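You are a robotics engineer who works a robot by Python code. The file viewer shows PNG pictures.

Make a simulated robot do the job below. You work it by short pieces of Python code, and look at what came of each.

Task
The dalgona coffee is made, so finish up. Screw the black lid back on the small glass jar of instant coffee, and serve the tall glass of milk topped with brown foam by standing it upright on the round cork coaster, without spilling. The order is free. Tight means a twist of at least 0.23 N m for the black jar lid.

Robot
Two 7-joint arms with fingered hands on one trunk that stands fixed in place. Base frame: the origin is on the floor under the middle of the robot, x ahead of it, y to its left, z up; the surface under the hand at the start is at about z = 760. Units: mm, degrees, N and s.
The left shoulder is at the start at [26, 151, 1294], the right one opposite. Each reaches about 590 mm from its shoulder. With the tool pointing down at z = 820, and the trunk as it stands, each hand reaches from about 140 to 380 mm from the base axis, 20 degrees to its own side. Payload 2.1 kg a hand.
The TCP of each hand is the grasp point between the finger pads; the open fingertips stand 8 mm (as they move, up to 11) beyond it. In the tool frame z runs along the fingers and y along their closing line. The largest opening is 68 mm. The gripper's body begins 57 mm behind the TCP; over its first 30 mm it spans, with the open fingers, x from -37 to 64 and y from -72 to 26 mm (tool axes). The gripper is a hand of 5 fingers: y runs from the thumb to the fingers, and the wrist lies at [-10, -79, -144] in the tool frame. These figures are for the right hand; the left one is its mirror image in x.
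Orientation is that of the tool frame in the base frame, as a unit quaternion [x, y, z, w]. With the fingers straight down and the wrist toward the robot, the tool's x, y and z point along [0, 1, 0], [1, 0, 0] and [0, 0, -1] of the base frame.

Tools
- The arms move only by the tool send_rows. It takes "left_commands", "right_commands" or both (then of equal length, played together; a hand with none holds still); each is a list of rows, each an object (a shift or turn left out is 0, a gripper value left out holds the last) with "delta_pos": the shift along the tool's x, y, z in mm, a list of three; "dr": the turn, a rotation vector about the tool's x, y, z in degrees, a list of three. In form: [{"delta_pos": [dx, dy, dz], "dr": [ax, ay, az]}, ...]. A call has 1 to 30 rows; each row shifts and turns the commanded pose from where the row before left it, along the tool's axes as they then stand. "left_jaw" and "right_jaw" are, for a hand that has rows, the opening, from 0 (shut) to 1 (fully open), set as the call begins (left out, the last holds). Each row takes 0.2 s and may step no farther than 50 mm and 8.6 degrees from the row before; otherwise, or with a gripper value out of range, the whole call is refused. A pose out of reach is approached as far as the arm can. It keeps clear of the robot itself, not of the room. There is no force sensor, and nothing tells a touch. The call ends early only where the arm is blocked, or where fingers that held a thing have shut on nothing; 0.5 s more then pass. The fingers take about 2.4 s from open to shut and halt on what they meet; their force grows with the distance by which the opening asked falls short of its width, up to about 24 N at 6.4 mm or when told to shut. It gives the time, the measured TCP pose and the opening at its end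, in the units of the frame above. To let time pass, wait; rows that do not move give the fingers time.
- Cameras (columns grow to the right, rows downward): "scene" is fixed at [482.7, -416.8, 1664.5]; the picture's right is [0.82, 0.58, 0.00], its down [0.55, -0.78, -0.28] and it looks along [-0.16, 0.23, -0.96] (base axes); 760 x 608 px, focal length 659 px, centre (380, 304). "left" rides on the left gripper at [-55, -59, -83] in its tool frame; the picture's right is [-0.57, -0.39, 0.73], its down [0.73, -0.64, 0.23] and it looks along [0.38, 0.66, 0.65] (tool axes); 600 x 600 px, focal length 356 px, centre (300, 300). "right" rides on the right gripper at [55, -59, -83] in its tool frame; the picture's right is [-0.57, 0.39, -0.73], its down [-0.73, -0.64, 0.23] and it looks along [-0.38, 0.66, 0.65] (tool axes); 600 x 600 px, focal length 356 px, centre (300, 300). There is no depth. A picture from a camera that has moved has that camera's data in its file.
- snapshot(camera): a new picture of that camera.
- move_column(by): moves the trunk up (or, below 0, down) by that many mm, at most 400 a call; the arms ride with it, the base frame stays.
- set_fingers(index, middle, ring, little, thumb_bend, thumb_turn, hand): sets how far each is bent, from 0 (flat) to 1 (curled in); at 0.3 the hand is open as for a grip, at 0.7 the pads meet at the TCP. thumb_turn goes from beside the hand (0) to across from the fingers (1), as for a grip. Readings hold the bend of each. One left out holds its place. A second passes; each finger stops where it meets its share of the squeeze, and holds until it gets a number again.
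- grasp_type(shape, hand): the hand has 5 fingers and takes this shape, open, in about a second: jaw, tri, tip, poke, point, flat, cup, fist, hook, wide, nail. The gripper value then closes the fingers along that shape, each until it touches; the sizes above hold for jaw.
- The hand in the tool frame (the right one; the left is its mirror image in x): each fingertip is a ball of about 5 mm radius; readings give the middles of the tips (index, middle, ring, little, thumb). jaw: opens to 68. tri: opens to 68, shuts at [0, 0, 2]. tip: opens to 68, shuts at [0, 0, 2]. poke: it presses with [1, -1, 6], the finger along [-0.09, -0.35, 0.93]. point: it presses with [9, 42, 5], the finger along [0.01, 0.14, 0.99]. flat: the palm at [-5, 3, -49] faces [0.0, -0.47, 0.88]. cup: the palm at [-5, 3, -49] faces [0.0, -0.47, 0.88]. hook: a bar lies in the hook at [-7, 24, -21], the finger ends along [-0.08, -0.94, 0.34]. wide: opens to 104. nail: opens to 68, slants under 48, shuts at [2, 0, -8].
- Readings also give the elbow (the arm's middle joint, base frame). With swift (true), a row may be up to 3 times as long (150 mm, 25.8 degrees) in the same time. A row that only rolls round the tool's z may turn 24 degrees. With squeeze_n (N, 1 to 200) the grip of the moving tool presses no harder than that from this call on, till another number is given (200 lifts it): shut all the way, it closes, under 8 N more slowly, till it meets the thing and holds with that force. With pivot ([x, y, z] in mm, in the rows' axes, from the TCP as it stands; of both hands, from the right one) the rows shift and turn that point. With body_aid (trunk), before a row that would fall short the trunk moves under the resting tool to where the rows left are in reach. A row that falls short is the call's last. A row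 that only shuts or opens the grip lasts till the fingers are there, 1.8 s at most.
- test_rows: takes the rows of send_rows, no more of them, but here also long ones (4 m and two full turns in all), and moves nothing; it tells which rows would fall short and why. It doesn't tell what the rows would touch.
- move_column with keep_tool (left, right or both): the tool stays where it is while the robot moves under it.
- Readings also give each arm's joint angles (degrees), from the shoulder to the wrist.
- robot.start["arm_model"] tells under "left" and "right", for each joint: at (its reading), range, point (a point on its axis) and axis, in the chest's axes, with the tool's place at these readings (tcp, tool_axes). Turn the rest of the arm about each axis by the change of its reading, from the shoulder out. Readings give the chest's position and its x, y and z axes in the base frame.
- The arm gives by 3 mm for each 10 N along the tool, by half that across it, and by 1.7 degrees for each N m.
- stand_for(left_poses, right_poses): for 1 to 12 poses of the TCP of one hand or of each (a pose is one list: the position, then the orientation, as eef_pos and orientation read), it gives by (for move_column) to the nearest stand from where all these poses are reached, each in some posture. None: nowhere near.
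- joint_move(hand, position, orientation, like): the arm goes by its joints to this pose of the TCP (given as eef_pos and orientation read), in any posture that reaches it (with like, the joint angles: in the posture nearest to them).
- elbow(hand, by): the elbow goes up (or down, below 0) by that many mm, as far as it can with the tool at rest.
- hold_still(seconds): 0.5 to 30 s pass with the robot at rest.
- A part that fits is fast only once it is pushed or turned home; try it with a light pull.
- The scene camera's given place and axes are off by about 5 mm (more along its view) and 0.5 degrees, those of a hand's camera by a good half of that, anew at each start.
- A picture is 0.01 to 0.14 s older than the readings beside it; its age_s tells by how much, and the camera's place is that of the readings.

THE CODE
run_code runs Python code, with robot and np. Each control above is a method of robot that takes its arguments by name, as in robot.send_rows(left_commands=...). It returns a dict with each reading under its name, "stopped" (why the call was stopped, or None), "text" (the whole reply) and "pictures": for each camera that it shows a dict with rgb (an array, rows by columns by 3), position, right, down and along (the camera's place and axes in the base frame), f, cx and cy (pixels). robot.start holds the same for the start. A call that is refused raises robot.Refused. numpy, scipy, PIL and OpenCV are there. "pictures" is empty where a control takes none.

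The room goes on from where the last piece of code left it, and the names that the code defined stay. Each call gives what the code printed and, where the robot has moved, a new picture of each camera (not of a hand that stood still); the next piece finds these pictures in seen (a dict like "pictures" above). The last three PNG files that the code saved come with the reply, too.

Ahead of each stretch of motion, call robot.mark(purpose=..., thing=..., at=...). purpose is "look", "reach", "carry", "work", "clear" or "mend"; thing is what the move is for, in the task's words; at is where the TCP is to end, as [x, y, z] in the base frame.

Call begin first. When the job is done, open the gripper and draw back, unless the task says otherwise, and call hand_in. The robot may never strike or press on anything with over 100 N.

Request:
begin()

```text
The code runs in /workdir/runs/start0.
clock: 0.0
left_eef_pos: [253.3, -12.9, 1032.8]
left_orientation: [0.707, 0.707, 0.0, -0.001]
left_gripper_width: 67.6
left_shape: jaw
left_bend: [0.3, 0.3, 0.3, 0.3, 0.3, 0.97]
left_fingertips: [[-4.0, 37.7, 1.6], [6.7, 38.7, 3.5], [17.9, 39.3, -0.2], [27.6, 36.6, -13.0], [0.3, -39.7, 1.3]]
left_joint angles: [24.0, 13.1, -63.7, 124.4, -7.6, -106.2, 62.1]
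left_elbow: [119.6, 177.6, 1095.5]
right_eef_pos: [198.9, -267.5, 1057.7]
right_orientation: [0.706, 0.708, -0.001, 0.0]
right_gripper_width: 67.9
right_shape: jaw
right_bend: [0.3, 0.3, 0.3, 0.3, 0.3, 0.97]
right_fingertips: [[4.1, 37.4, 2.6], [-7.1, 38.8, 2.4], [-17.8, 39.0, 0.8], [-29.0, 36.8, -12.2], [0.3, -38.8, 1.1]]
right_joint angles: [-52.0, 43.2, 39.6, 143.9, 45.5, -62.5, 18.2]
right_elbow: [-81.5, -311.1, 1191.1]
trunk travel left (down, up): [-533.0, 371.0]
chest position: [8.2, -1.5, 1294.2]
chest axes: [[0.9996, 0.0, -0.027], [0.0, 1.0, 0.0016], [0.027, -0.0016, 0.9996]]
at 0 s; pictures: scene, right, left
```

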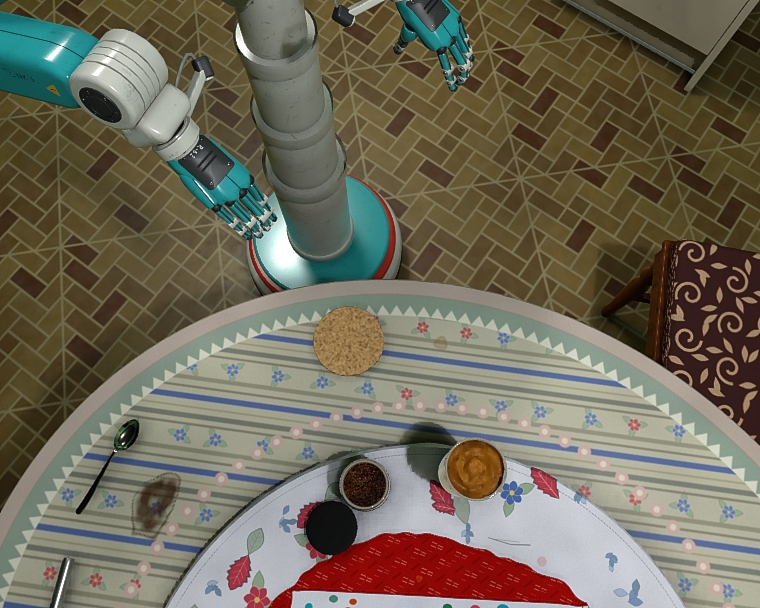

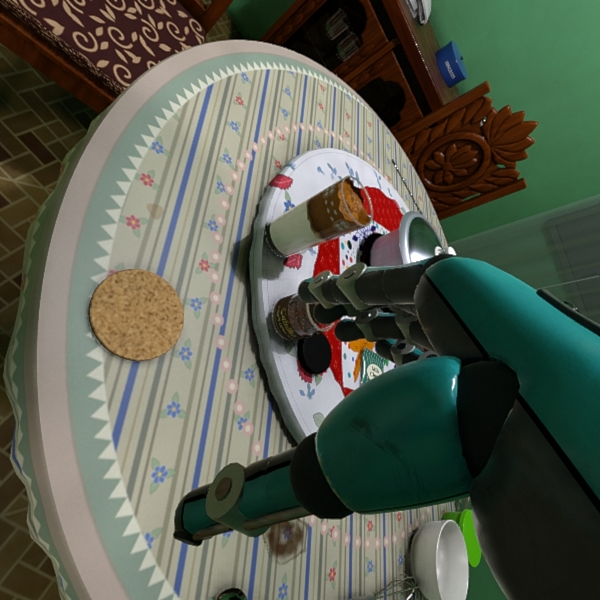

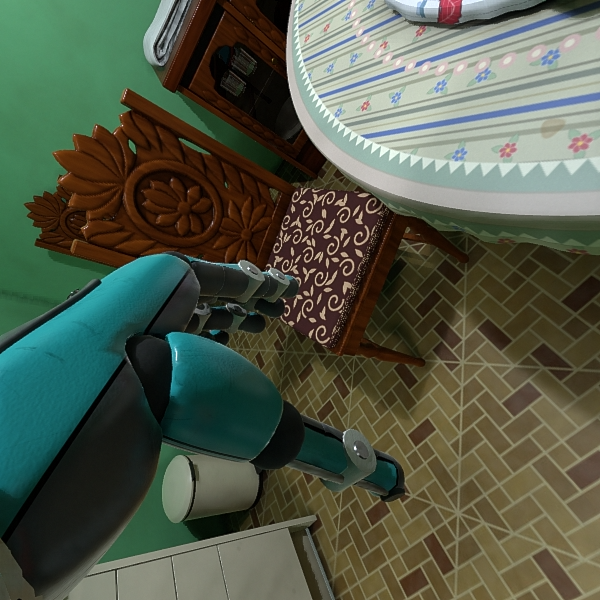

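```python
from PIL import Image
import json
S=robot.start
print(S.keys())
for k,v in S['pictures'].items():
    print(k,{a:(b if a!='rgb' else b.shape) for a,b in v.items()})
print(json.dumps(S['arm_model'],default=lambda o:o.tolist()))
def crop(p,box,scale,name):
    im=Image.fromarray(p['rgb']).crop(box)
    im=im.resize((int(im.width*scale),int(im.height*scale)),Image.BICUBIC); im.save(name)
crop(S['pictures']['scene'],(280,400,540,608),4,'a.png')
crop(S['pictures']['right'],(230,150,450,400),4,'b.png')
```

```text
dict_keys(['stopped', 'text', 'clock', 'left_eef_pos', 'left_orientation', 'left_gripper_width', 'left_shape', 'left_bend', 'left_fingertips', 'left_joint angles', 'left_elbow', 'right_eef_pos', 'right_orientation', 'right_gripper_width', 'right_shape', 'right_bend', 'right_fingertips', 'right_joint angles', 'right_elbow', 'trunk travel left (down, up)', 'chest position', 'chest axes', 'pictures', 'arm_model'])
scene {'position': array([ 482.7, -416.8, 1664.5]), 'right': array([0.8161, 0.578 , 0.    ]), 'down': array([ 0.5544, -0.7828, -0.2826]), 'along': array([-0.1633,  0.2306, -0.9592]), 'f': 659.3, 'cx': 380.0, 'cy': 304.0, 'age_s': 0.088, 'rgb': (608, 760, 3)}
right {'position': array([ 139.6, -212. , 1142.7]), 'right': array([ 0.3888, -0.564 ,  0.7285]), 'down': array([-0.6392, -0.7346, -0.2275]), 'along': array([ 0.6634, -0.3772, -0.6462]), 'f': 355.8, 'cx': 300.0, 'cy': 300.0, 'age_s': 0.101, 'rgb': (600, 600, 3)}
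left {'position': array([ 195.1,  -68.4, 1116.2]), 'right': array([-0.3881, -0.5653, -0.7279]), 'down': array([-0.6406,  0.7332, -0.2279]), 'along': array([ 0.6626,  0.3778, -0.6467]), 'f': 355.8, 'cx': 300.0, 'cy': 300.0, 'age_s': 0.096, 'rgb': (600, 600, 3)}
{"left": {"at": [23.97, 13.11, -63.71, 124.36, -7.65, -106.17, 62.09], "range": [[-66.0, 170.0], [-23.0, 147.0], [-147.0, 147.0], [2.0, 144.0], [-164.0, 164.0], [-115.0, 115.0], [-172.0, 172.0]], "point": [[17.9, 93.7, 0.0], [17.9, 152.9, 0.0], [43.9, 167.6, -58.3], [116.9, 180.0, -194.4], [143.7, 117.5, -180.9], [168.1, 1.2, -112.5], [202.4, 1.2, -155.5]], "axis": [[0.0, -1.0, 0.0016], [0.9131, 0.0006, 0.4077], [-0.3971, -0.2255, 0.8896], [-0.7777, -0.432, -0.4566], [-0.1782, 0.8481, -0.499], [-0.6905, -0.469, -0.5506], [-0.6237, 0.0005, 0.7817]], "slides": [false, false, false, false, false, false, false], "tcp": [251.3, -8.8, -254.1], "tool_axes": [[-0.0006, 1.0, -0.0011], [0.9996, 0.0006, 0.0276], [0.0276, -0.0011, -0.9996]]}, "right": {"at": [-52.05, 43.24, 39.65, 143.86, 45.51, -62.51, 18.22], "range": [[-66.0, 170.0], [-23.0, 147.0], [-147.0, 147.0], [2.0, 144.0], [-164.0, 164.0], [-115.0, 115.0], [-172.0, 172.0]], "point": [[17.8, -89.7, 0.3], [17.8, -148.8, 0.4], [-19.7, -193.8, -28.9], [-86.7, -310.4, -105.9], [-17.5, -312.2, -109.0], [112.3, -273.9, -86.6], [146.5, -274.0, -129.6]], "axis": [[0.0, -1.0, 0.0016], [-0.6163, 0.0012, 0.7875], [-0.5737, -0.6858, -0.4479], [0.0221, -0.5596, 0.8285], [0.9462, 0.2793, 0.1634], [0.2458, -0.9488, 0.1984], [0.6235, -0.002, -0.7818]], "slides": [false, false, false, false, false, false, false], "tcp": [195.4, -264.4, -228.2], "tool_axes": [[-0.0014, 1.0, -0.0037], [0.9996, 0.0015, 0.0274], [0.0274, -0.0036, -0.9996]]}}
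at 0 s; pictures: a.png, b.png
```

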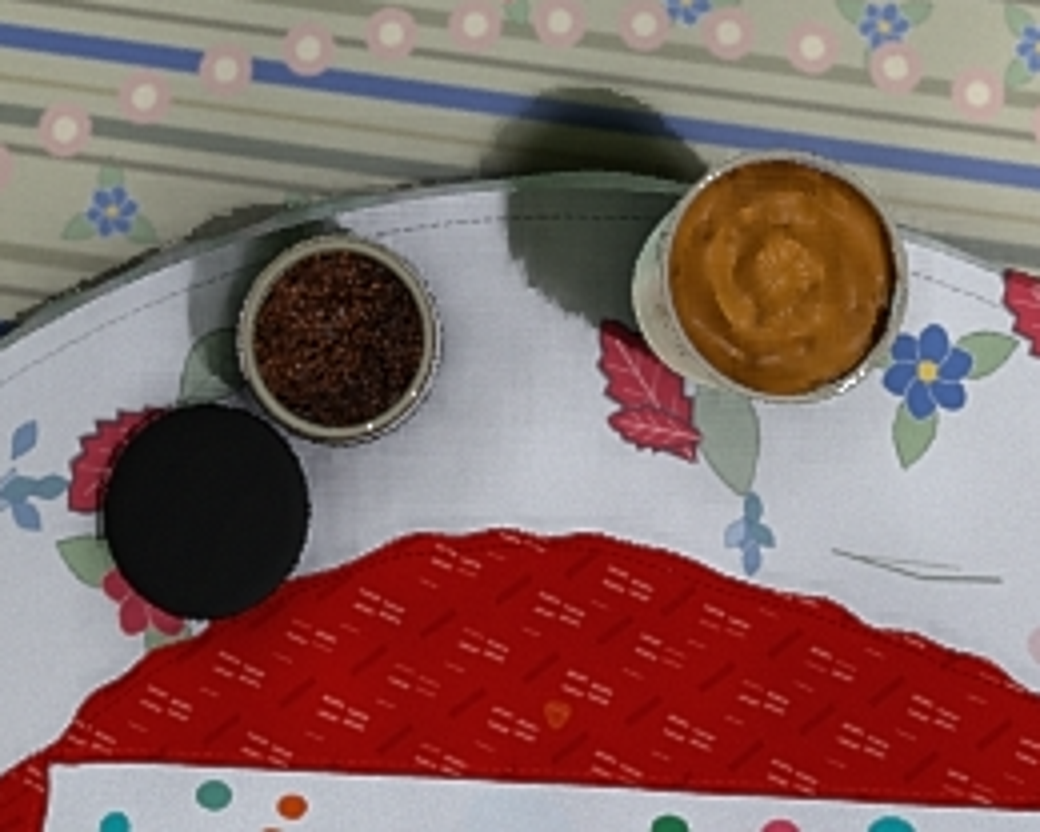

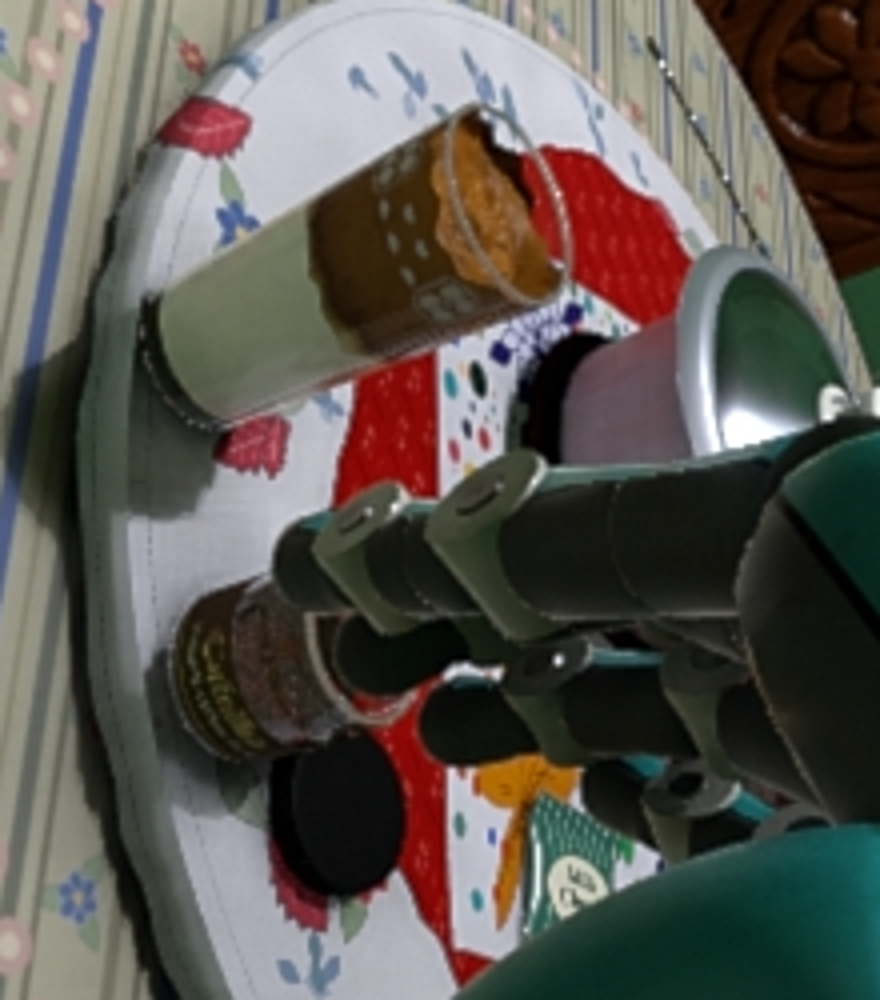

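```python
from scipy.spatial.transform import Rotation as Rot
import cv2
np.set_printoptions(precision=2,suppress=True)
def ray(p,u,v):
    d=np.array(p['along'])+(u-p['cx'])/p['f']*np.array(p['right'])+(v-p['cy'])/p['f']*np.array(p['down'])
    return np.array(p['position'],float),d/np.linalg.norm(d)
def onz(p,u,v,z):
    o,d=ray(p,u,v); return o+d*(z-o[2])/d[2]
def tri(*obs):
    A=np.zeros((3,3));b=np.zeros(3)
    rs=[ray(*o) for o in obs]
    for o,d in rs:
        M=np.eye(3)-np.outer(d,d);A+=M;b+=M@o
    X=np.linalg.solve(A,b)
    return X,[float(np.linalg.norm(np.cross(X-o,d))) for o,d in rs]
def proj(p,X):
    X=np.asarray(X,float)-p['position']
    z=X@np.array(p['along'])
    return np.stack([p['cx']+p['f']*(X@np.array(p['right']))/z,p['cy']+p['f']*(X@np.array(p['down']))/z],-1)
sc=S['pictures']['scene'];r0=S['pictures']['right'];l0=S['pictures']['left']
print('coaster',tri((sc,348.5,341),(r0,136,314)))
print('glass top',tri((sc,280+786/4,400+276/4),(r0,230+508/4,150+203/4)))
print('lid top',tri((sc,280+207/4,400+512/4),(r0,230+348/4,150+812/4)))
print('jar top',tri((sc,280+340/4,400+340/4),(r0,230+362/4,150+650/4)))
print('blue flower',tri((sc,280+927/4,400+371/4),(r0,230+238/4,150+228/4)))
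print('red flower',tri((sc,423,327),(r0,147,179)), tri((sc,466,333),(r0,147,179)),tri((sc,423,327),(r0,133,223)))
print('stain',tri((sc,440,343),(r0,154,211),(l0,552,127)))
print('flower', tri((sc,406,393),(r0,204,266)))
crop(sc,(290,280,480,420),5,'a.png')
crop(r0,(60,160,260,400),4,'b.png')
crop(l0,(380,0,600,200),4,'c.png')
```

```text
coaster (array([ 321.77, -268.79,  750.63]), [1.1662238717697684, 1.16622387176972])
glass top (array([ 550.38, -331.6 ,  930.85]), [0.24225861209331856, 0.24225861209328053])
lid top (array([ 452.69, -482.54,  799.95]), [2.645922864895297, 2.6459228648952244])
jar top (array([ 457.79, -417.32,  850.49]), [2.9931211656060257, 2.993121165605996])
blue flower (array([ 616.98, -312.13,  787.44]), [1.8825822155962193, 1.882582215596188])
red flower (array([ 404.41, -185.93,  808.58]), [17.62907990242313, 17.62907990242318]) (array([ 452.44, -162.12,  755.68]), [0.6542850244059316, 0.6542850244059593]) (array([ 397.07, -191.46,  753.1 ]), [1.3082190133993052, 1.308219013399348])
stain (array([ 430.4 , -196.41,  757.79]), [0.2947776786243624, 2.70324936055176, 2.6218407990193175])
flower (array([ 431.05, -283.58,  757.26]), [1.2351537539346131, 1.235153753934491])
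at 0 s; pictures: a.png, b.png, c.png
```

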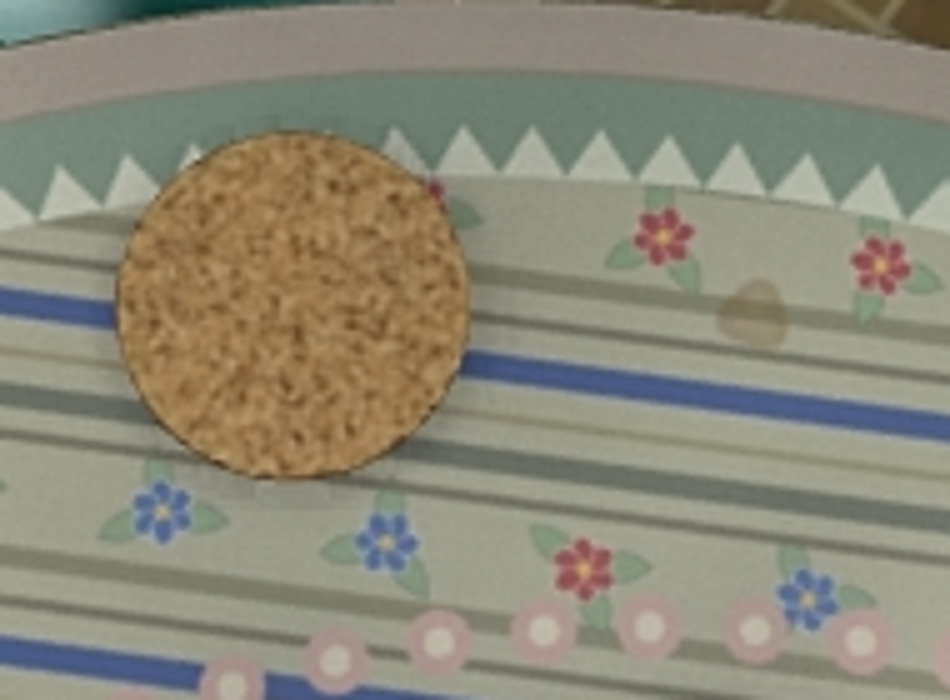

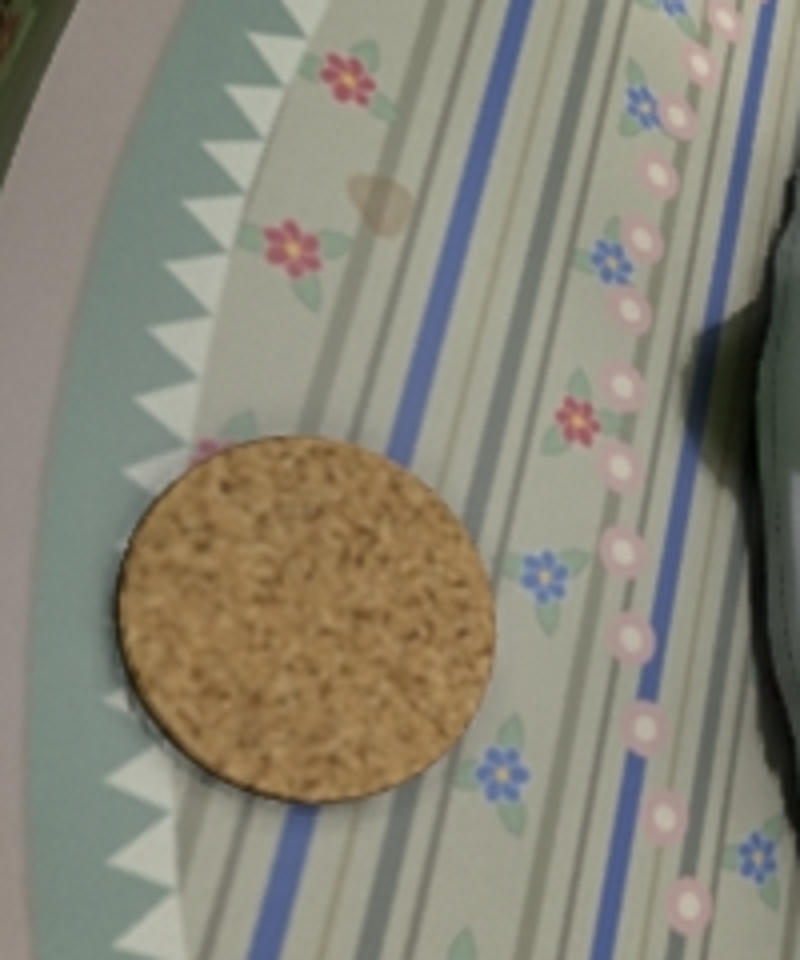

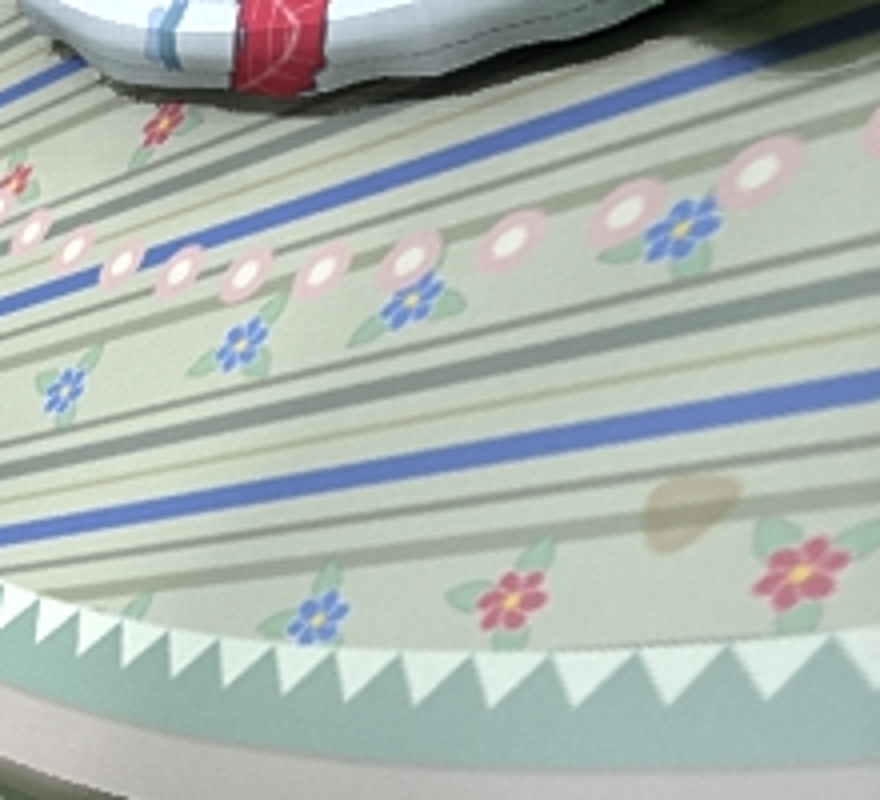

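```python
from scipy.optimize import least_squares
def q_of(R): return Rot.from_matrix(R).as_quat().tolist()
def Rz(a): return Rot.from_euler('z',a,degrees=True).as_matrix()
def Rx(a): return Rot.from_euler('x',a,degrees=True).as_matrix()
def Ry(a): return Rot.from_euler('y',a,degrees=True).as_matrix()
Rdown=np.array([[0,1,0],[1,0,0],[0,0,-1.]]).T
def pose(p,R): return list(map(float,p))+q_of(R)
for name,p in [('lid',(453,-483,795)),('jar',(458,-417,850)),('coaster',(322,-269,830))]:
    for yaw in (0,-35,-70):
        r=robot.stand_for(right_poses=[pose(p,Rz(yaw)@Rdown)])
        print(name,yaw,r['text'])
# table edge
pts=[(0,516),(100,400),(200,325),(300,286),(380,279),(500,293),(600,327),(700,388),(759,443)]
P=np.array([onz(sc,u,v,755) for u,v in pts]);print(P)
def fitc(P):
    f=lambda x:np.hypot(P[:,0]-x[0],P[:,1]-x[1])-x[2]
    r=least_squares(f,[P[:,0].mean(),P[:,1].mean(),30]);return r.x,r.fun
print(fitc(P))
```

```text
lid 0 by: None
lid -35 by: None
lid -70 by: None
jar 0 by: None
jar -35 by: None
jar -70 by: None
coaster 0 by: -100.0
coaster -35 by: -100.0
coaster -70 by: -100.0
[[  88.26 -723.63  755.  ]
 [  92.51 -533.95  755.  ]
 [ 136.59 -371.84  755.  ]
 [ 217.48 -242.99  755.  ]
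 [ 305.95 -167.22  755.  ]
 [ 459.82  -84.38  755.  ]
 [ 603.17  -44.99  755.  ]
 [ 760.01  -40.82  755.  ]
 [ 860.08  -61.65  755.  ]]
(array([ 678.2 , -634.26,  597.78]), array([-1.1 , -3.56,  4.06,  6.68, -0.53, -6.11, -3.74,  1.27,  3.03]))
at 0 s; pictures: scene
```

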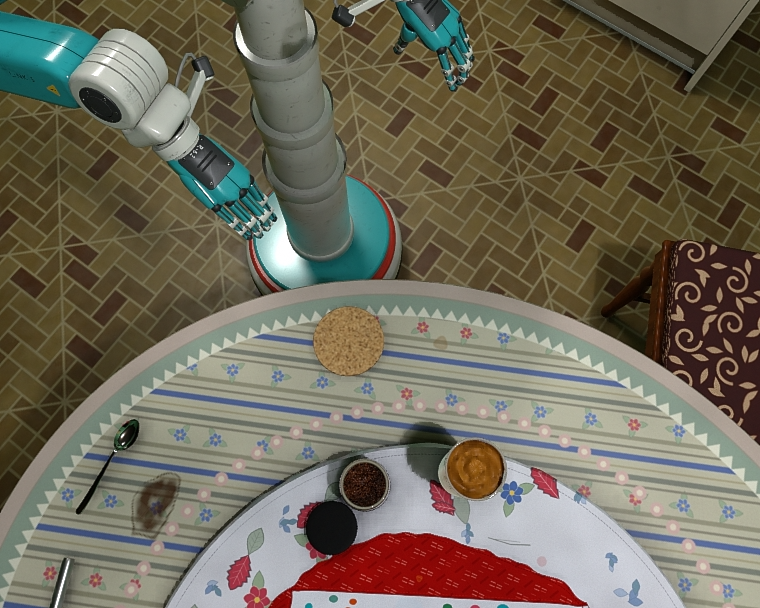

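```python
AM=S['arm_model']
CH_R=np.array(S['chest axes']).T; CH_P=np.array(S['chest position'])
def rod(ax,a):
    K=np.array([[0,-ax[2],ax[1]],[ax[2],0,-ax[0]],[-ax[1],ax[0],0]])
    return np.eye(3)+np.sin(a)*K+(1-np.cos(a))*K@K
_M={h:dict(at=np.array(AM[h]['at']),P=np.array(AM[h]['point']),A=np.array(AM[h]['axis'])/np.linalg.norm(AM[h]['axis'],axis=1)[:,None],tcp=np.array(AM[h]['tcp']),T=np.array(AM[h]['tool_axes']).T,rng=np.array(AM[h]['range'])) for h in AM}
def fk(h,q,chp=None,chR=None):
    chp=CH_P if chp is None else chp; chR=CH_R if chR is None else chR
    m=_M[h];R=np.eye(3);t=np.zeros(3);pts=[]
    for i in range(7):
        pts.append(R@m['P'][i]+t)
        Ri=rod(m['A'][i],np.radians(q[i]-m['at'][i]))
        t=R@(m['P'][i]-Ri@m['P'][i])+t;R=R@Ri
    return chR@(R@m['tcp']+t)+chp, chR@R@m['T'], np.array(pts)@chR.T+chp
for h in ('left','right'):
    p,R,pts=fk(h,S[h+'_joint angles']);print(h,p,S[h+'_eef_pos']);print(pts)
    q=np.array(_M[h]['at']);q[3]=2
    p,R,pts=fk(h,q); print('straight',np.linalg.norm(pts[5]-pts[1]), R.T@(pts[5]-p), R.T@(pts[6]-p))
import time
sh=np.array([26,-151.])
for name,p in [('lid',(453,-483,795)),('jar',(458,-417,850)),('glass',(550,-332,850))]:
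    az=np.degrees(np.arctan2(p[1]-sh[1],p[0]-sh[0]))
    for lean in (10,20,30,40,60,90):
        r=robot.stand_for(right_poses=[pose(p,Rz(az)@Ry(-lean)@Rdown)])
        print(name,round(az),lean,r['text'])
```

```text
left [ 252.52   -9.99 1033.63] [253.3, -12.9, 1032.8]
[[  26.09   92.2  1293.87]
 [  26.09  151.4  1293.96]
 [  50.54  166.18 1235.02]
 [ 119.91  178.77 1097.06]
 [ 147.04  116.26 1109.8 ]
 [ 173.2    -0.11 1177.44]
 [ 206.32   -0.07 1133.53]]
straight 420.8055690295593 [   9.9   -79.26 -143.85] [  9.92 -46.16 -99.92]
right [ 197.46 -265.21 1060.46] [198.9, -267.5, 1057.7]
[[  26.    -91.2  1293.88]
 [  26.   -150.3  1293.88]
 [ -12.27 -195.22 1265.48]
 [ -81.33 -311.61 1190.01]
 [ -12.23 -313.38 1185.08]
 [ 118.09 -275.08 1204.15]
 [ 151.16 -275.06 1160.28]]
straight 420.82970539546733 [  -9.9   -79.19 -143.79] [ -9.89 -46.19 -99.87]
lid -38 10 by: None
lid -38 20 by: -400.0
lid -38 30 by: -400.0
lid -38 40 by: -500.0
lid -38 60 by: -500.0
lid -38 90 by: -500.0
jar -32 10 by: -300.0
jar -32 20 by: -400.0
jar -32 30 by: -400.0
jar -32 40 by: -400.0
jar -32 60 by: -400.0
jar -32 90 by: -500.0
glass -19 10 by: None
glass -19 20 by: -400.0
glass -19 30 by: -400.0
glass -19 40 by: -400.0
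glass -19 60 by: -500.0
glass -19 90 by: -500.0
at 0 s; pictures: scene
```

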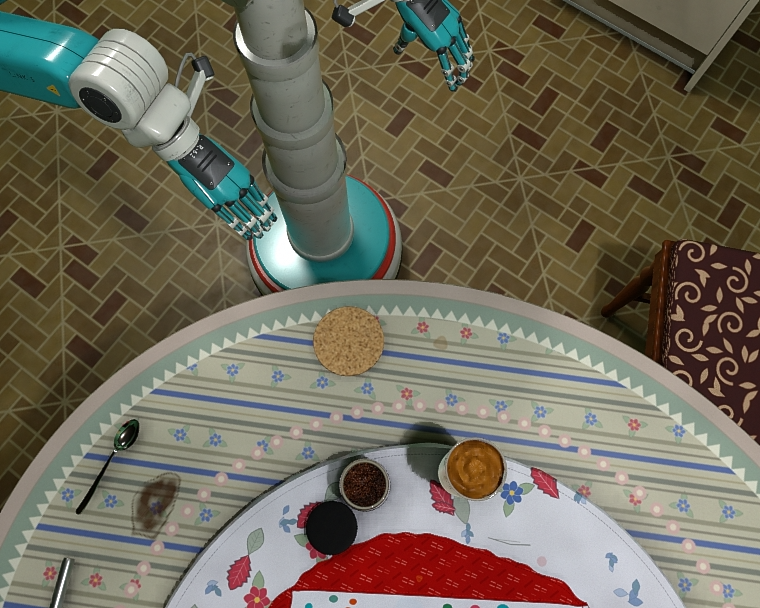

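```python
def avg(cam,n=6):
    ps=[robot.snapshot(camera=cam)['pictures'][cam] for _ in range(n)]
    p=dict(ps[-1]);p['rgb']=np.mean([x['rgb'].astype(float) for x in ps],0).round().astype(np.uint8);return p
sc=avg('scene',3);r0=avg('right',3);l0=avg('left',2)
def cropg(p,box,scale,name,gamma=1.0,circles=(),pts=()):
    a=(255*(p['rgb']/255.)**gamma).astype(np.uint8)
    im=Image.fromarray(a).crop(box);im=im.resize((int(im.width*scale),int(im.height*scale)),Image.BICUBIC)
    a=np.array(im)
    for c in circles:
        t=np.linspace(0,2*np.pi,48,endpoint=False)
        P=np.stack([c[0]+c[3]*np.cos(t),c[1]+c[3]*np.sin(t),c[2]+0*t],1)
        for uv in proj(p,P):
            cv2.circle(a,(int(round((uv[0]-box[0])*scale)),int(round((uv[1]-box[1])*scale))),1,(0,255,0),-1)
    for X in pts:
        uv=proj(p,X);cv2.circle(a,(int(round((uv[0]-box[0])*scale)),int(round((uv[1]-box[1])*scale))),3,(255,0,255),-1)
    Image.fromarray(a).save(name)
cropg(sc,(295,450,400,565),9,'a.png',0.6)
cropg(r0,(260,280,350,385),10,'b.png',0.55)
cropg(r0,(255,165,385,270),8,'c.png',0.7)
```

```text
at 0 s; pictures: a.png, b.png, c.png
```

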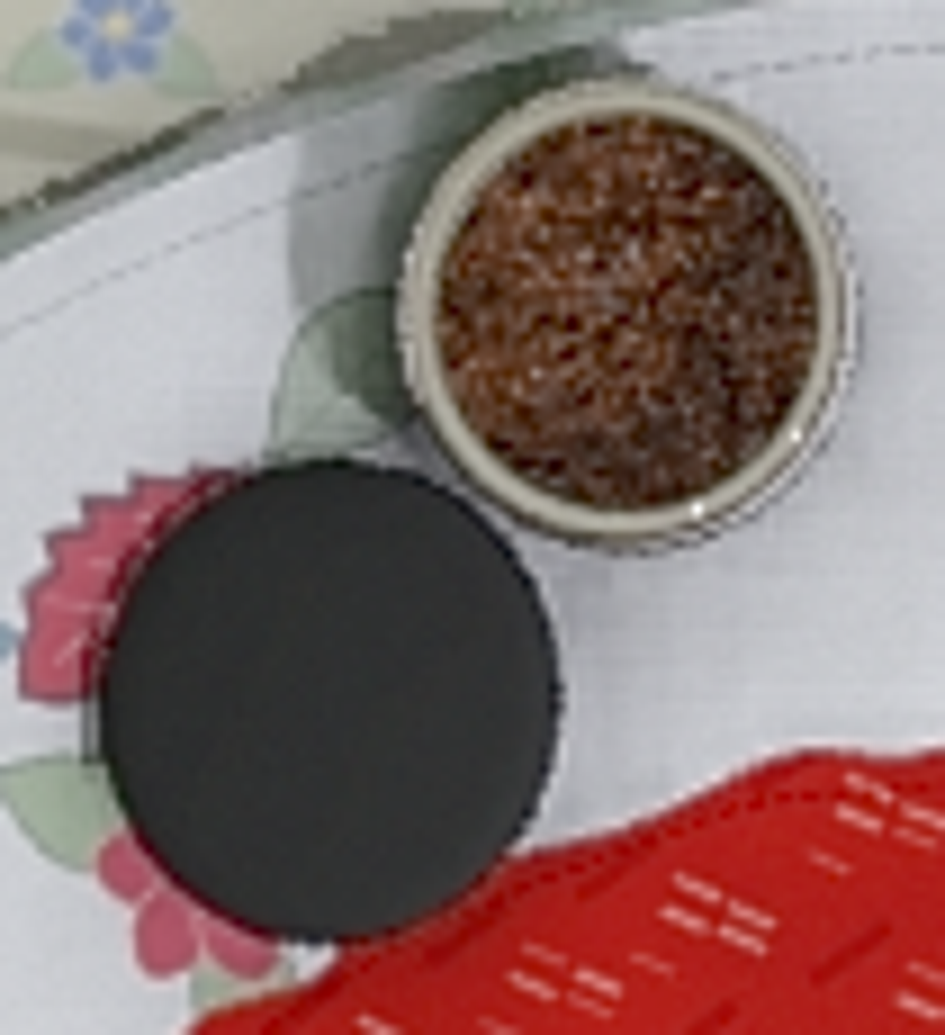

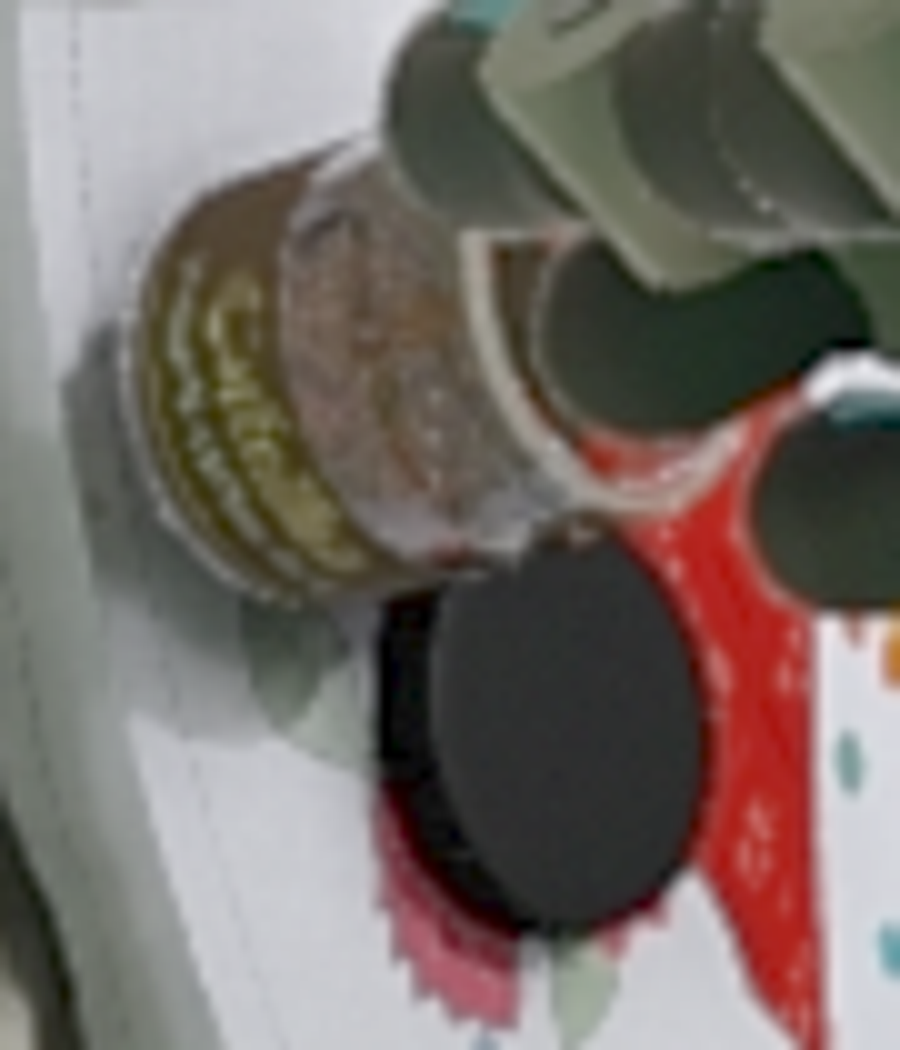

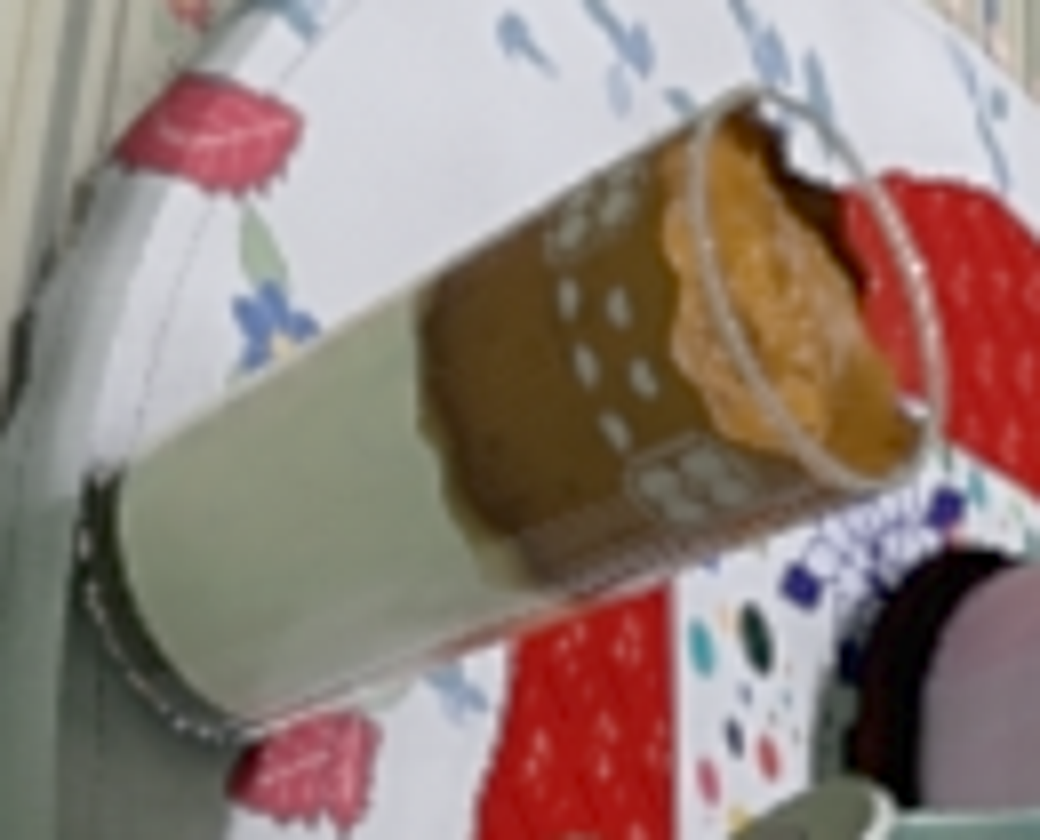

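```python
def corr(p,x):
    B=np.stack([p['right'],p['down'],p['along']],1)
    B2=B@Rot.from_rotvec(np.radians(x[3:6])).as_matrix()
    q=dict(p);q['position']=np.array(p['position'])+B@x[:3];q['right'],q['down'],q['along']=B2.T
    return q
FE=[] # (name, plane, cam, pic, u, v)
def feat(name,plane,cam,p,box,s,x,y): FE.append((name,plane,cam,p,box[0]+x/s,box[1]+y/s))
for n,x,y in [('A',663,236),('B',880,265),('C',162,511),('D',386,542),('E',583,568),('F',808,600),('p1',335,661),('p2',438,642),('p3',544,631),('p4',649,628),('p5',755,631),('p6',860,641)]: feat(n,'table','scene',sc,(290,280),5,x,y)
for n,x,y in [('A',292,248),('B',347,79),('C',502,775),('D',544,577),('E',577,421),('F',611,262),('p1',631,639),('p2',623,552),('p3',621,467),('p4',623,387),('p5',630,311),('p6',641,239)]: feat(n,'table','right',r0,(60,160),4,x,y)
for n,x,y in [('A',802,574),('B',512,601),('F',682,229),('p5',760,173),('p6',627,213)]: feat(n,'table','left',l0,(380,0),4,x,y)
feat('bf','susan','scene',sc,(280,400),4,927,371);feat('bf','susan','right',r0,(255,165),8,283,350)
CI=[] # (circle, cam, pic, u, v)
def rim(name,cam,p,box,s,pts):
    for x,y in pts: CI.append((name,cam,p,box[0]+x/s,box[1]+y/s))
rim('lidtop','scene',sc,(295,450),9,[(330,458),(562,700),(330,943),(100,700),(495,530),(495,870),(168,870),(168,530)])
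rim('lidtop','right',r0,(260,280),10,[(432,680),(445,590),(470,825),(560,905),(650,893),(700,820),(708,740),(680,620),(635,550)])
rim('lidbot','right',r0,(260,280),10,[(378,680),(385,770),(430,865),(500,922),(560,938)])
rim('jartop','scene',sc,(295,450),9,[(625,88),(842,310),(625,536),(412,310),(778,152),(778,470),(474,470),(474,152)])
rim('jartop','right',r0,(260,280),10,[(458,250),(475,350),(520,440),(580,497),(640,517),(700,497),(742,440)])
rim('jarbot','right',r0,(260,280),10,[(122,370),(135,460),(175,540),(240,595),(135,290)])
rim('glasstop','right',r0,(255,165),8,[(755,90),(690,190),(712,320),(790,450),(870,492),(935,450),(945,370),(915,250),(840,130)])
rim('glasstop','scene',sc,(280,400),4,[(785,150),(908,275),(785,402),(663,275)])
rim('glassbot','right',r0,(255,165),8,[(78,520),(88,610),(130,685),(190,735),(235,748)])
rim('glassbot','scene',sc,(280,400),4,[(632,290),(640,330),(665,368),(645,240)])
rim('coaster','scene',sc,(290,280),5,[(293,130),(470,305),(293,480),(116,305)])
rim('coaster','right',r0,(60,160),4,[(300,435),(496,620),(320,800),(122,610),(440,495),(445,745),(175,735),(170,490)])
def bundle(circfun,c0,verbose=True):
    names=sorted(set(f[0] for f in FE));pl={f[0]:f[1] for f in FE}
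    x0=[0]*18+[757,785]
    for n in names:
        f=[f for f in FE if f[0]==n][0];x0+=list(onz(f[3],f[4],f[5],757 if f[1]=='table' else 785)[:2])
    k=len(x0);keys=list(c0);x0+=[c0[a] for a in keys]
    ci={'scene':0,'right':6,'left':12}
    sig=np.array([4,4,7,.4,.4,.4]+[2,2,3,.25,.25,.25]*2)
    def res(x):
        r=list(x[:18]/sig);r.append((x[18]-760)/4)
        cache={}
        def C(cam,p):
            if id(p) not in cache: cache[id(p)]=corr(p,x[ci[cam]:ci[cam]+6])
            return cache[id(p)]
        for n,plane,cam,p,u,v in FE:
            i=20+2*names.index(n)
            r+=list((proj(C(cam,p),[x[i],x[i+1],x[18] if plane=='table' else x[19]])-[u,v])/0.5)
        c=dict(zip(keys,x[k:]));c['table']=x[18];c['susan']=x[19]
        cs=circfun(c)
        for n,cam,p,u,v in CI:
            cx,cy,z,rr=cs[n];P=onz(C(cam,p),u,v,z);d=P[:2]-[cx,cy];d/=np.linalg.norm(d)
            Q=np.array([cx+rr*d[0],cy+rr*d[1],z]);a=proj(C(cam,p),Q);t=proj(C(cam,p),Q+[-d[1],d[0],0])-a;t/=np.linalg.norm(t)
            e=np.array([u,v])-a;r.append((e[0]*t[1]-e[1]*t[0])/0.7)
        return np.array(r)
    s=least_squares(res,np.array(x0,float),loss='soft_l1')
    x=s.x;c=dict(zip(keys,x[k:]));c['table']=x[18];c['susan']=x[19]
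    sd=np.sqrt(np.diag(np.linalg.pinv(s.jac.T@s.jac)))
    if verbose:
        print('rms',np.sqrt(np.mean(s.fun**2)),'max',np.abs(s.fun).max());print(x[:18].reshape(3,6))
        print({a:(round(b,1)) for a,b in c.items()});print('sd',dict(zip(keys,sd[k:].round(1))),sd[18:20])
    return {a:x[ci[a]:ci[a]+6] for a in ci},c,{n:np.array([x[20+2*i],x[21+2*i],x[18] if pl[n]=='table' else x[19]]) for i,n in enumerate(names)},s
def cf(c):
    return dict(lidtop=(c['lx'],c['ly'],c['susan']+c['lh'],c['lr']),lidbot=(c['lx'],c['ly'],c['susan'],c['lr']),
      jartop=(c['jx'],c['jy'],c['susan']+c['jh'],c['jrn']),jarbot=(c['jx'],c['jy'],c['susan'],c['jr']),
      glasstop=(c['gx'],c['gy'],c['susan']+c['gh'],c['grt']),glassbot=(c['gx'],c['gy'],c['susan'],c['grb']),coaster=(c['cx'],c['cy'],c['cz'],c['cr']))
c0=dict(lx=453,ly=-483,lh=15,lr=32,jx=458,jy=-417,jh=65,jrn=28,jr=31,gx=550,gy=-332,gh=146,grt=34,grb=30,cx=322,cy=-269,cz=762,cr=49)
OFF,G,FP,sol=bundle(cf,c0)
cropg(corr(r0,OFF['right']),(250,160,400,390),5,'a.png',0.6,circles=cf(G).values())
```

```text
rms 0.5976983909889199 max 2.6872677554071456
[[-2.83  1.18 -1.22 -0.01 -0.02 -0.56]
 [-0.02 -1.22  8.06 -0.01  0.    0.09]
 [-0.11  0.92 -3.84  0.05  0.08 -0.02]]
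{'lx': np.float64(455.5), 'ly': np.float64(-481.9), 'lh': np.float64(11.4), 'lr': np.float64(31.3), 'jx': np.float64(458.7), 'jy': np.float64(-416.7), 'jh': np.float64(62.6), 'jrn': np.float64(28.7), 'jr': np.float64(30.2), 'gx': np.float64(549.2), 'gy': np.float64(-332.6), 'gh': np.float64(141.3), 'grt': np.float64(33.5), 'grb': np.float64(29.9), 'cx': np.float64(323.5), 'cy': np.float64(-272.6), 'cz': np.float64(765.2), 'cr': np.float64(49.5), 'table': np.float64(760.0), 'susan': np.float64(789.2)}
sd {'lx': np.float64(3.4), 'ly': np.float64(3.1), 'lh': np.float64(1.0), 'lr': np.float64(0.4), 'jx': np.float64(3.3), 'jy': np.float64(2.8), 'jh': np.float64(1.2), 'jrn': np.float64(0.4), 'jr': np.float64(1.0), 'gx': np.float64(3.6), 'gy': np.float64(2.5), 'gh': np.float64(1.5), 'grt': np.float64(0.4), 'grb': np.float64(0.8), 'cx': np.float64(3.0), 'cy': np.float64(2.2), 'cz': np.float64(3.6), 'cr': np.float64(0.5)} [3.3  3.24]
at 0 s; pictures: a.png
```

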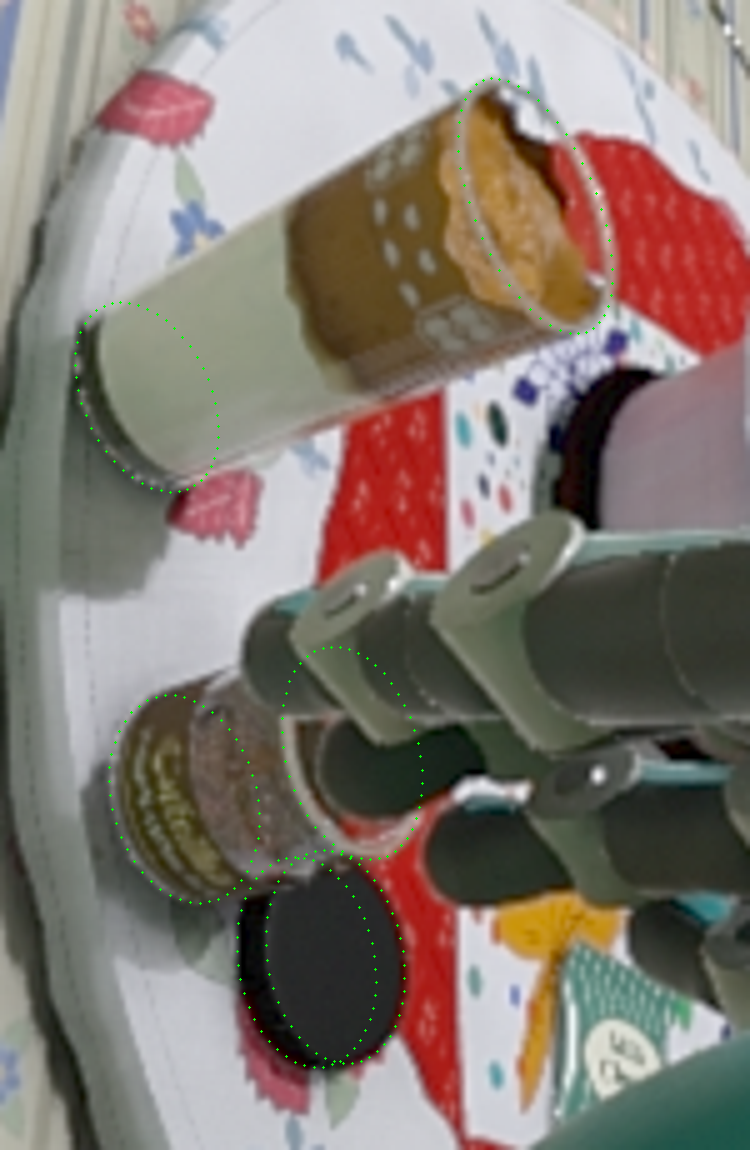

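```python
from scipy.interpolate import PchipInterpolator
from scipy.spatial.transform import Slerp
ST=dict(S)
def meas(h): return np.array(ST[h+'_eef_pos'],float),Rot.from_quat(ST[h+'_orientation']).as_matrix()
def Rside(h,az,lam,rho=0):
    l=np.radians(lam);z=np.array([np.sin(l),0,-np.cos(l)])
    y=np.array([0,-1. if h=='right' else 1.,0]);R=np.stack([np.cross(y,z),y,z],1)
    return Rz(az)@Rx(-rho if h=='right' else rho)@R
def dense(wps,n=400):
    P=np.array([w[0] for w in wps],float);Rs=Rot.from_matrix(np.array([w[1] for w in wps]))
    seg=np.maximum(np.linalg.norm(np.diff(P,axis=0),axis=1),np.degrees((Rs[:-1].inv()*Rs[1:]).magnitude())*3)+1e-6
    s=np.r_[0,np.cumsum(seg)];t=np.linspace(0,s[-1],n);t[-1]=s[-1]
    return PchipInterpolator(s,P)(t),Slerp(s,Rs)(t)
def plan(wps,v=35,w=7,n=None,ramp=2.0):
    P,Rs=dense(wps)
    c=np.maximum(np.linalg.norm(np.diff(P,axis=0),axis=1)/v,np.degrees((Rs[:-1].inv()*Rs[1:]).magnitude())/w)+1e-9
    c=np.r_[0,np.cumsum(c)]
    if n is None: n=max(2,int(np.ceil(c[-1]+ramp)))
    tt=np.linspace(0,n,2001);r=min(ramp,n/2);vel=np.minimum(1,np.minimum(tt,n-tt)/r);u=np.cumsum(vel);u/=u[-1]
    cu=np.clip(np.interp(np.arange(n+1),tt,u)*c[-1],0,c[-1]);cu[0]=0
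    Pn=np.stack([np.interp(cu,c,P[:,i]) for i in range(3)],1);Rn=Slerp(c,Rs)(cu).as_matrix()
    return list(zip(Pn,Rn))
def torows(ps):
    return [dict(delta_pos=(a[1].T@(b[0]-a[0])).tolist(),dr=np.degrees(Rot.from_matrix(a[1].T@b[1]).as_rotvec()).tolist()) for a,b in zip(ps[:-1],ps[1:])]
def upd(r,show=True):
    ST.update({k:v for k,v in r.items() if k!='pictures'})
    if show:
        print('clock',r.get('clock'),'stopped',r.get('stopped'),'chest',ST['chest position'])
        for h in ('left','right'):
            print(' ',h,ST[h+'_eef_pos'],'w',ST[h+'_gripper_width'],'q',ST[h+'_joint angles'],'elbow',ST[h+'_elbow'])
    return r
def err(h,p,R):
    a,B=meas(h);print(' err',h,a-np.array(p),np.degrees(Rot.from_matrix(B@R.T).as_rotvec()))
def ik(h,p,R,q0,chz,wq=0.002):
    chp=np.array([8.2,-1.5,chz]);m=_M[h]
    def f(q):
        a,B,_=fk(h,q,chp);return np.r_[a-p,200*Rot.from_matrix(B@R.T).as_rotvec(),wq*(q-q0)]
    s=least_squares(f,np.clip(q0,m['rng'][:,0]+.1,m['rng'][:,1]-.1),bounds=(m['rng'][:,0],m['rng'][:,1]))
    return s.x,np.linalg.norm(s.fun[:6]),fk(h,s.x,chp)[2][3]
W=np.array([372,-192.]);DZ=345
J=np.array([G['jx'],G['jy']]);L=np.array([G['lx'],G['ly']])
RJ=Rside('right',3,40,5)
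print('wrist offset',RJ@[-10,-79,-144],'cam',RJ@[55,-59,-83])
print('lid wrist dist',np.linalg.norm(np.r_[L,800]+RJ@[-10,-79,-144]-[26,-150.3,1294-DZ]))
for t in [[4,38,2],[-7,39,3],[-18,39,0],[-28,38,-13],[0,-39,1]]: print(RJ@t)
preJ=np.r_[J,831]-RJ[:,2]*85
RL=Rside('left',-90,86)
preL=np.r_[W,815]-RL[:,2]*95
print(preJ,preL)
a=plan([meas('right'),(preJ+[0,0,DZ],RJ)]);b=plan([meas('left'),(preL+[0,0,DZ],RL)])
print(len(a),len(b))
r=robot.test_rows(right_commands=torows(a));print(r['text'])
r=robot.test_rows(left_commands=torows(b));print(r['text'])
print(ik('right',preJ,RJ,np.array(S['right_joint angles']),1294-DZ))
print(ik('left',preL,RL,np.array(S['left_joint angles']),1294-DZ))
print(ik('left',np.r_[W,798],RL,np.array(S['left_joint angles']),1294-DZ))
```

```text
wrist offset [-104.68   82.39   96.6 ] cam [-14.73  66.72  93.42]
lid wrist dist 412.7051182759702
[  6.32 -37.49   4.35]
[ -1.36 -39.57  -3.37]
[-11.68 -40.53  -8.13]
[-27.75 -40.06  -4.7 ]
[-1.39 38.77 -4.16]
[ 403.8  -413.88  895.87] [372.   -97.23 821.63]
17 16
every row is in reach
right fingertips at the last pose, as now bent (base frame): [[408.0, -450.0, 1248.0], [401.0, -453.0, 1240.0], [390.0, -453.0, 1235.0], [375.0, -452.0, 1238.0], [401.0, -374.0, 1239.0]]
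every row is in reach
left fingertips at the last pose, as now bent (base frame): [[409.0, -97.0, 1171.0], [410.0, -98.0, 1160.0], [410.0, -94.0, 1149.0], [408.0, -80.0, 1140.0], [332.0, -96.0, 1167.0]]
(array([ 47.16,  36.2 ,  12.29,  91.03,  -2.65, -91.45,  69.83]), np.float64(0.0003266355319433774), array([ 167.11, -283.69,  845.59]))
(array([ 23.52,   1.85, -29.16,  98.3 ,  49.77, -35.33,  55.52]), np.float64(0.0003327882054249127), array([128.64, 146.08, 754.4 ]))
(array([ 34.49,  -8.13, -48.28,  74.38,  30.2 , -15.65,  77.22]), np.float64(0.00041388290223818414), array([156.53, 101.77, 778.93]))
at 0 s; pictures: scene
```

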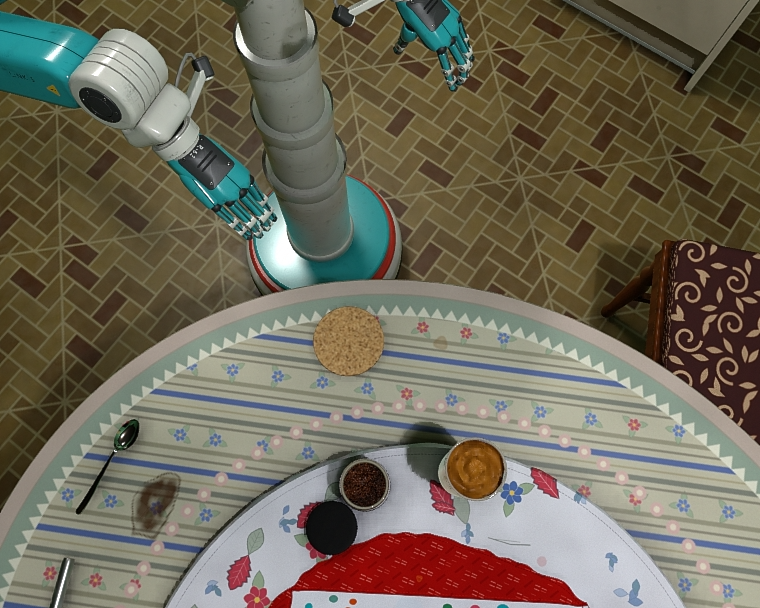

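```python
def ikel(h,p,R,q0,chz,el,we=0.02):
    chp=np.array([8.2,-1.5,chz]);m=_M[h]
    def f(q):
        a,B,pts=fk(h,q,chp);return np.r_[a-p,200*Rot.from_matrix(B@R.T).as_rotvec(),we*(pts[3]-el)]
    s=least_squares(f,np.clip(q0,m['rng'][:,0]+.1,m['rng'][:,1]-.1),bounds=(m['rng'][:,0],m['rng'][:,1]),max_nfev=60)
    return s.x,np.linalg.norm(s.fun[:6]),fk(h,s.x,chp)[2][3]
for chz in (949,1030):
  print(chz)
  for seq in ([0,30,60,90,120,150],[-30,-60,-90,-120,-150]):
    q=np.array([50,30,-20,90,0,-70,20.])
    for yaw in seq:
        q,e,el=ikel('right',np.r_[W,822],Rz(yaw)@Rdown,q,chz,np.array([150,-330,chz-60]),0.05);print(yaw,q.round(),round(e,1),el.round())
```

```text
949
0 [ 59.  57. -44. 114.  54. -86.  43.] 0.0 [ 148. -324.  891.]
30 [ 55.  58. -37. 105.  73. -77.   5.] 0.0 [ 142. -327.  889.]
60 [ 62.  55. -42.  89.  93. -82. -34.] 0.0 [ 157. -319.  896.]
90 [ 74.  47. -52.  68. 104. -96. -68.] 0.2 [ 187. -296.  913.]
120 [  83.   34.  -61.   45.  104. -114. -102.] 0.7 [ 219. -255.  934.]
150 [ 103.   17. -142.   23.  157. -115. -149.] 3.8 [ 239. -199.  971.]
-30 [  68.   51.  -55.  113.   44. -104.   75.] 0.1 [ 173. -307.  900.]
-60 [  84.   44.  -76.  104.   51. -115.  108.] 0.3 [ 199. -285.  932.]
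-90 [ 100.   35.  -99.   88.   73. -115.  137.] 0.5 [ 217. -256.  974.]
-120 [ 105.   25. -112.   67.   93. -115.  156.] 0.6 [ 230. -223.  990.]
-150 [ 107.   16. -129.   43.  118. -115.  168.] 1.0 [ 238. -190.  990.]
1030
0 [ 60.  62. -67. 111.  46. -66.  53.] 0.0 [ 137. -332.  972.]
30 [ 56.  63. -61. 102.  71. -53.   6.] 0.1 [ 129. -336.  972.]
60 [ 61.  58. -62.  86.  98. -61. -42.] 0.0 [ 147. -325.  972.]
90 [ 69.  48. -67.  65. 110. -81. -79.] 0.2 [ 180. -297.  976.]
120 [  76.   33.  -72.   40.  108. -101. -112.] 0.8 [ 217. -250.  986.]
150 [  81.   18.  -79.   18.   98. -114. -147.] 6.3 [ 239. -196.  996.]
-30 [ 65.  54. -73. 111.  37. -88.  86.] 0.1 [ 163. -312.  970.]
-60 [  69.   43.  -77.  101.   40. -106.  111.] 0.2 [ 191. -282.  969.]
-90 [  76.   34.  -83.   85.   53. -115.  135.] 0.4 [ 215. -252.  981.]
-120 [  84.   26.  -93.   64.   73. -115.  157.] 0.5 [ 231. -223. 1000.]
-150 [  86.   17.  -99.   38.   89. -115.  170.] 1.2 [ 240. -192. 1003.]
at 0 s; pictures: none, as the robot has not moved
```

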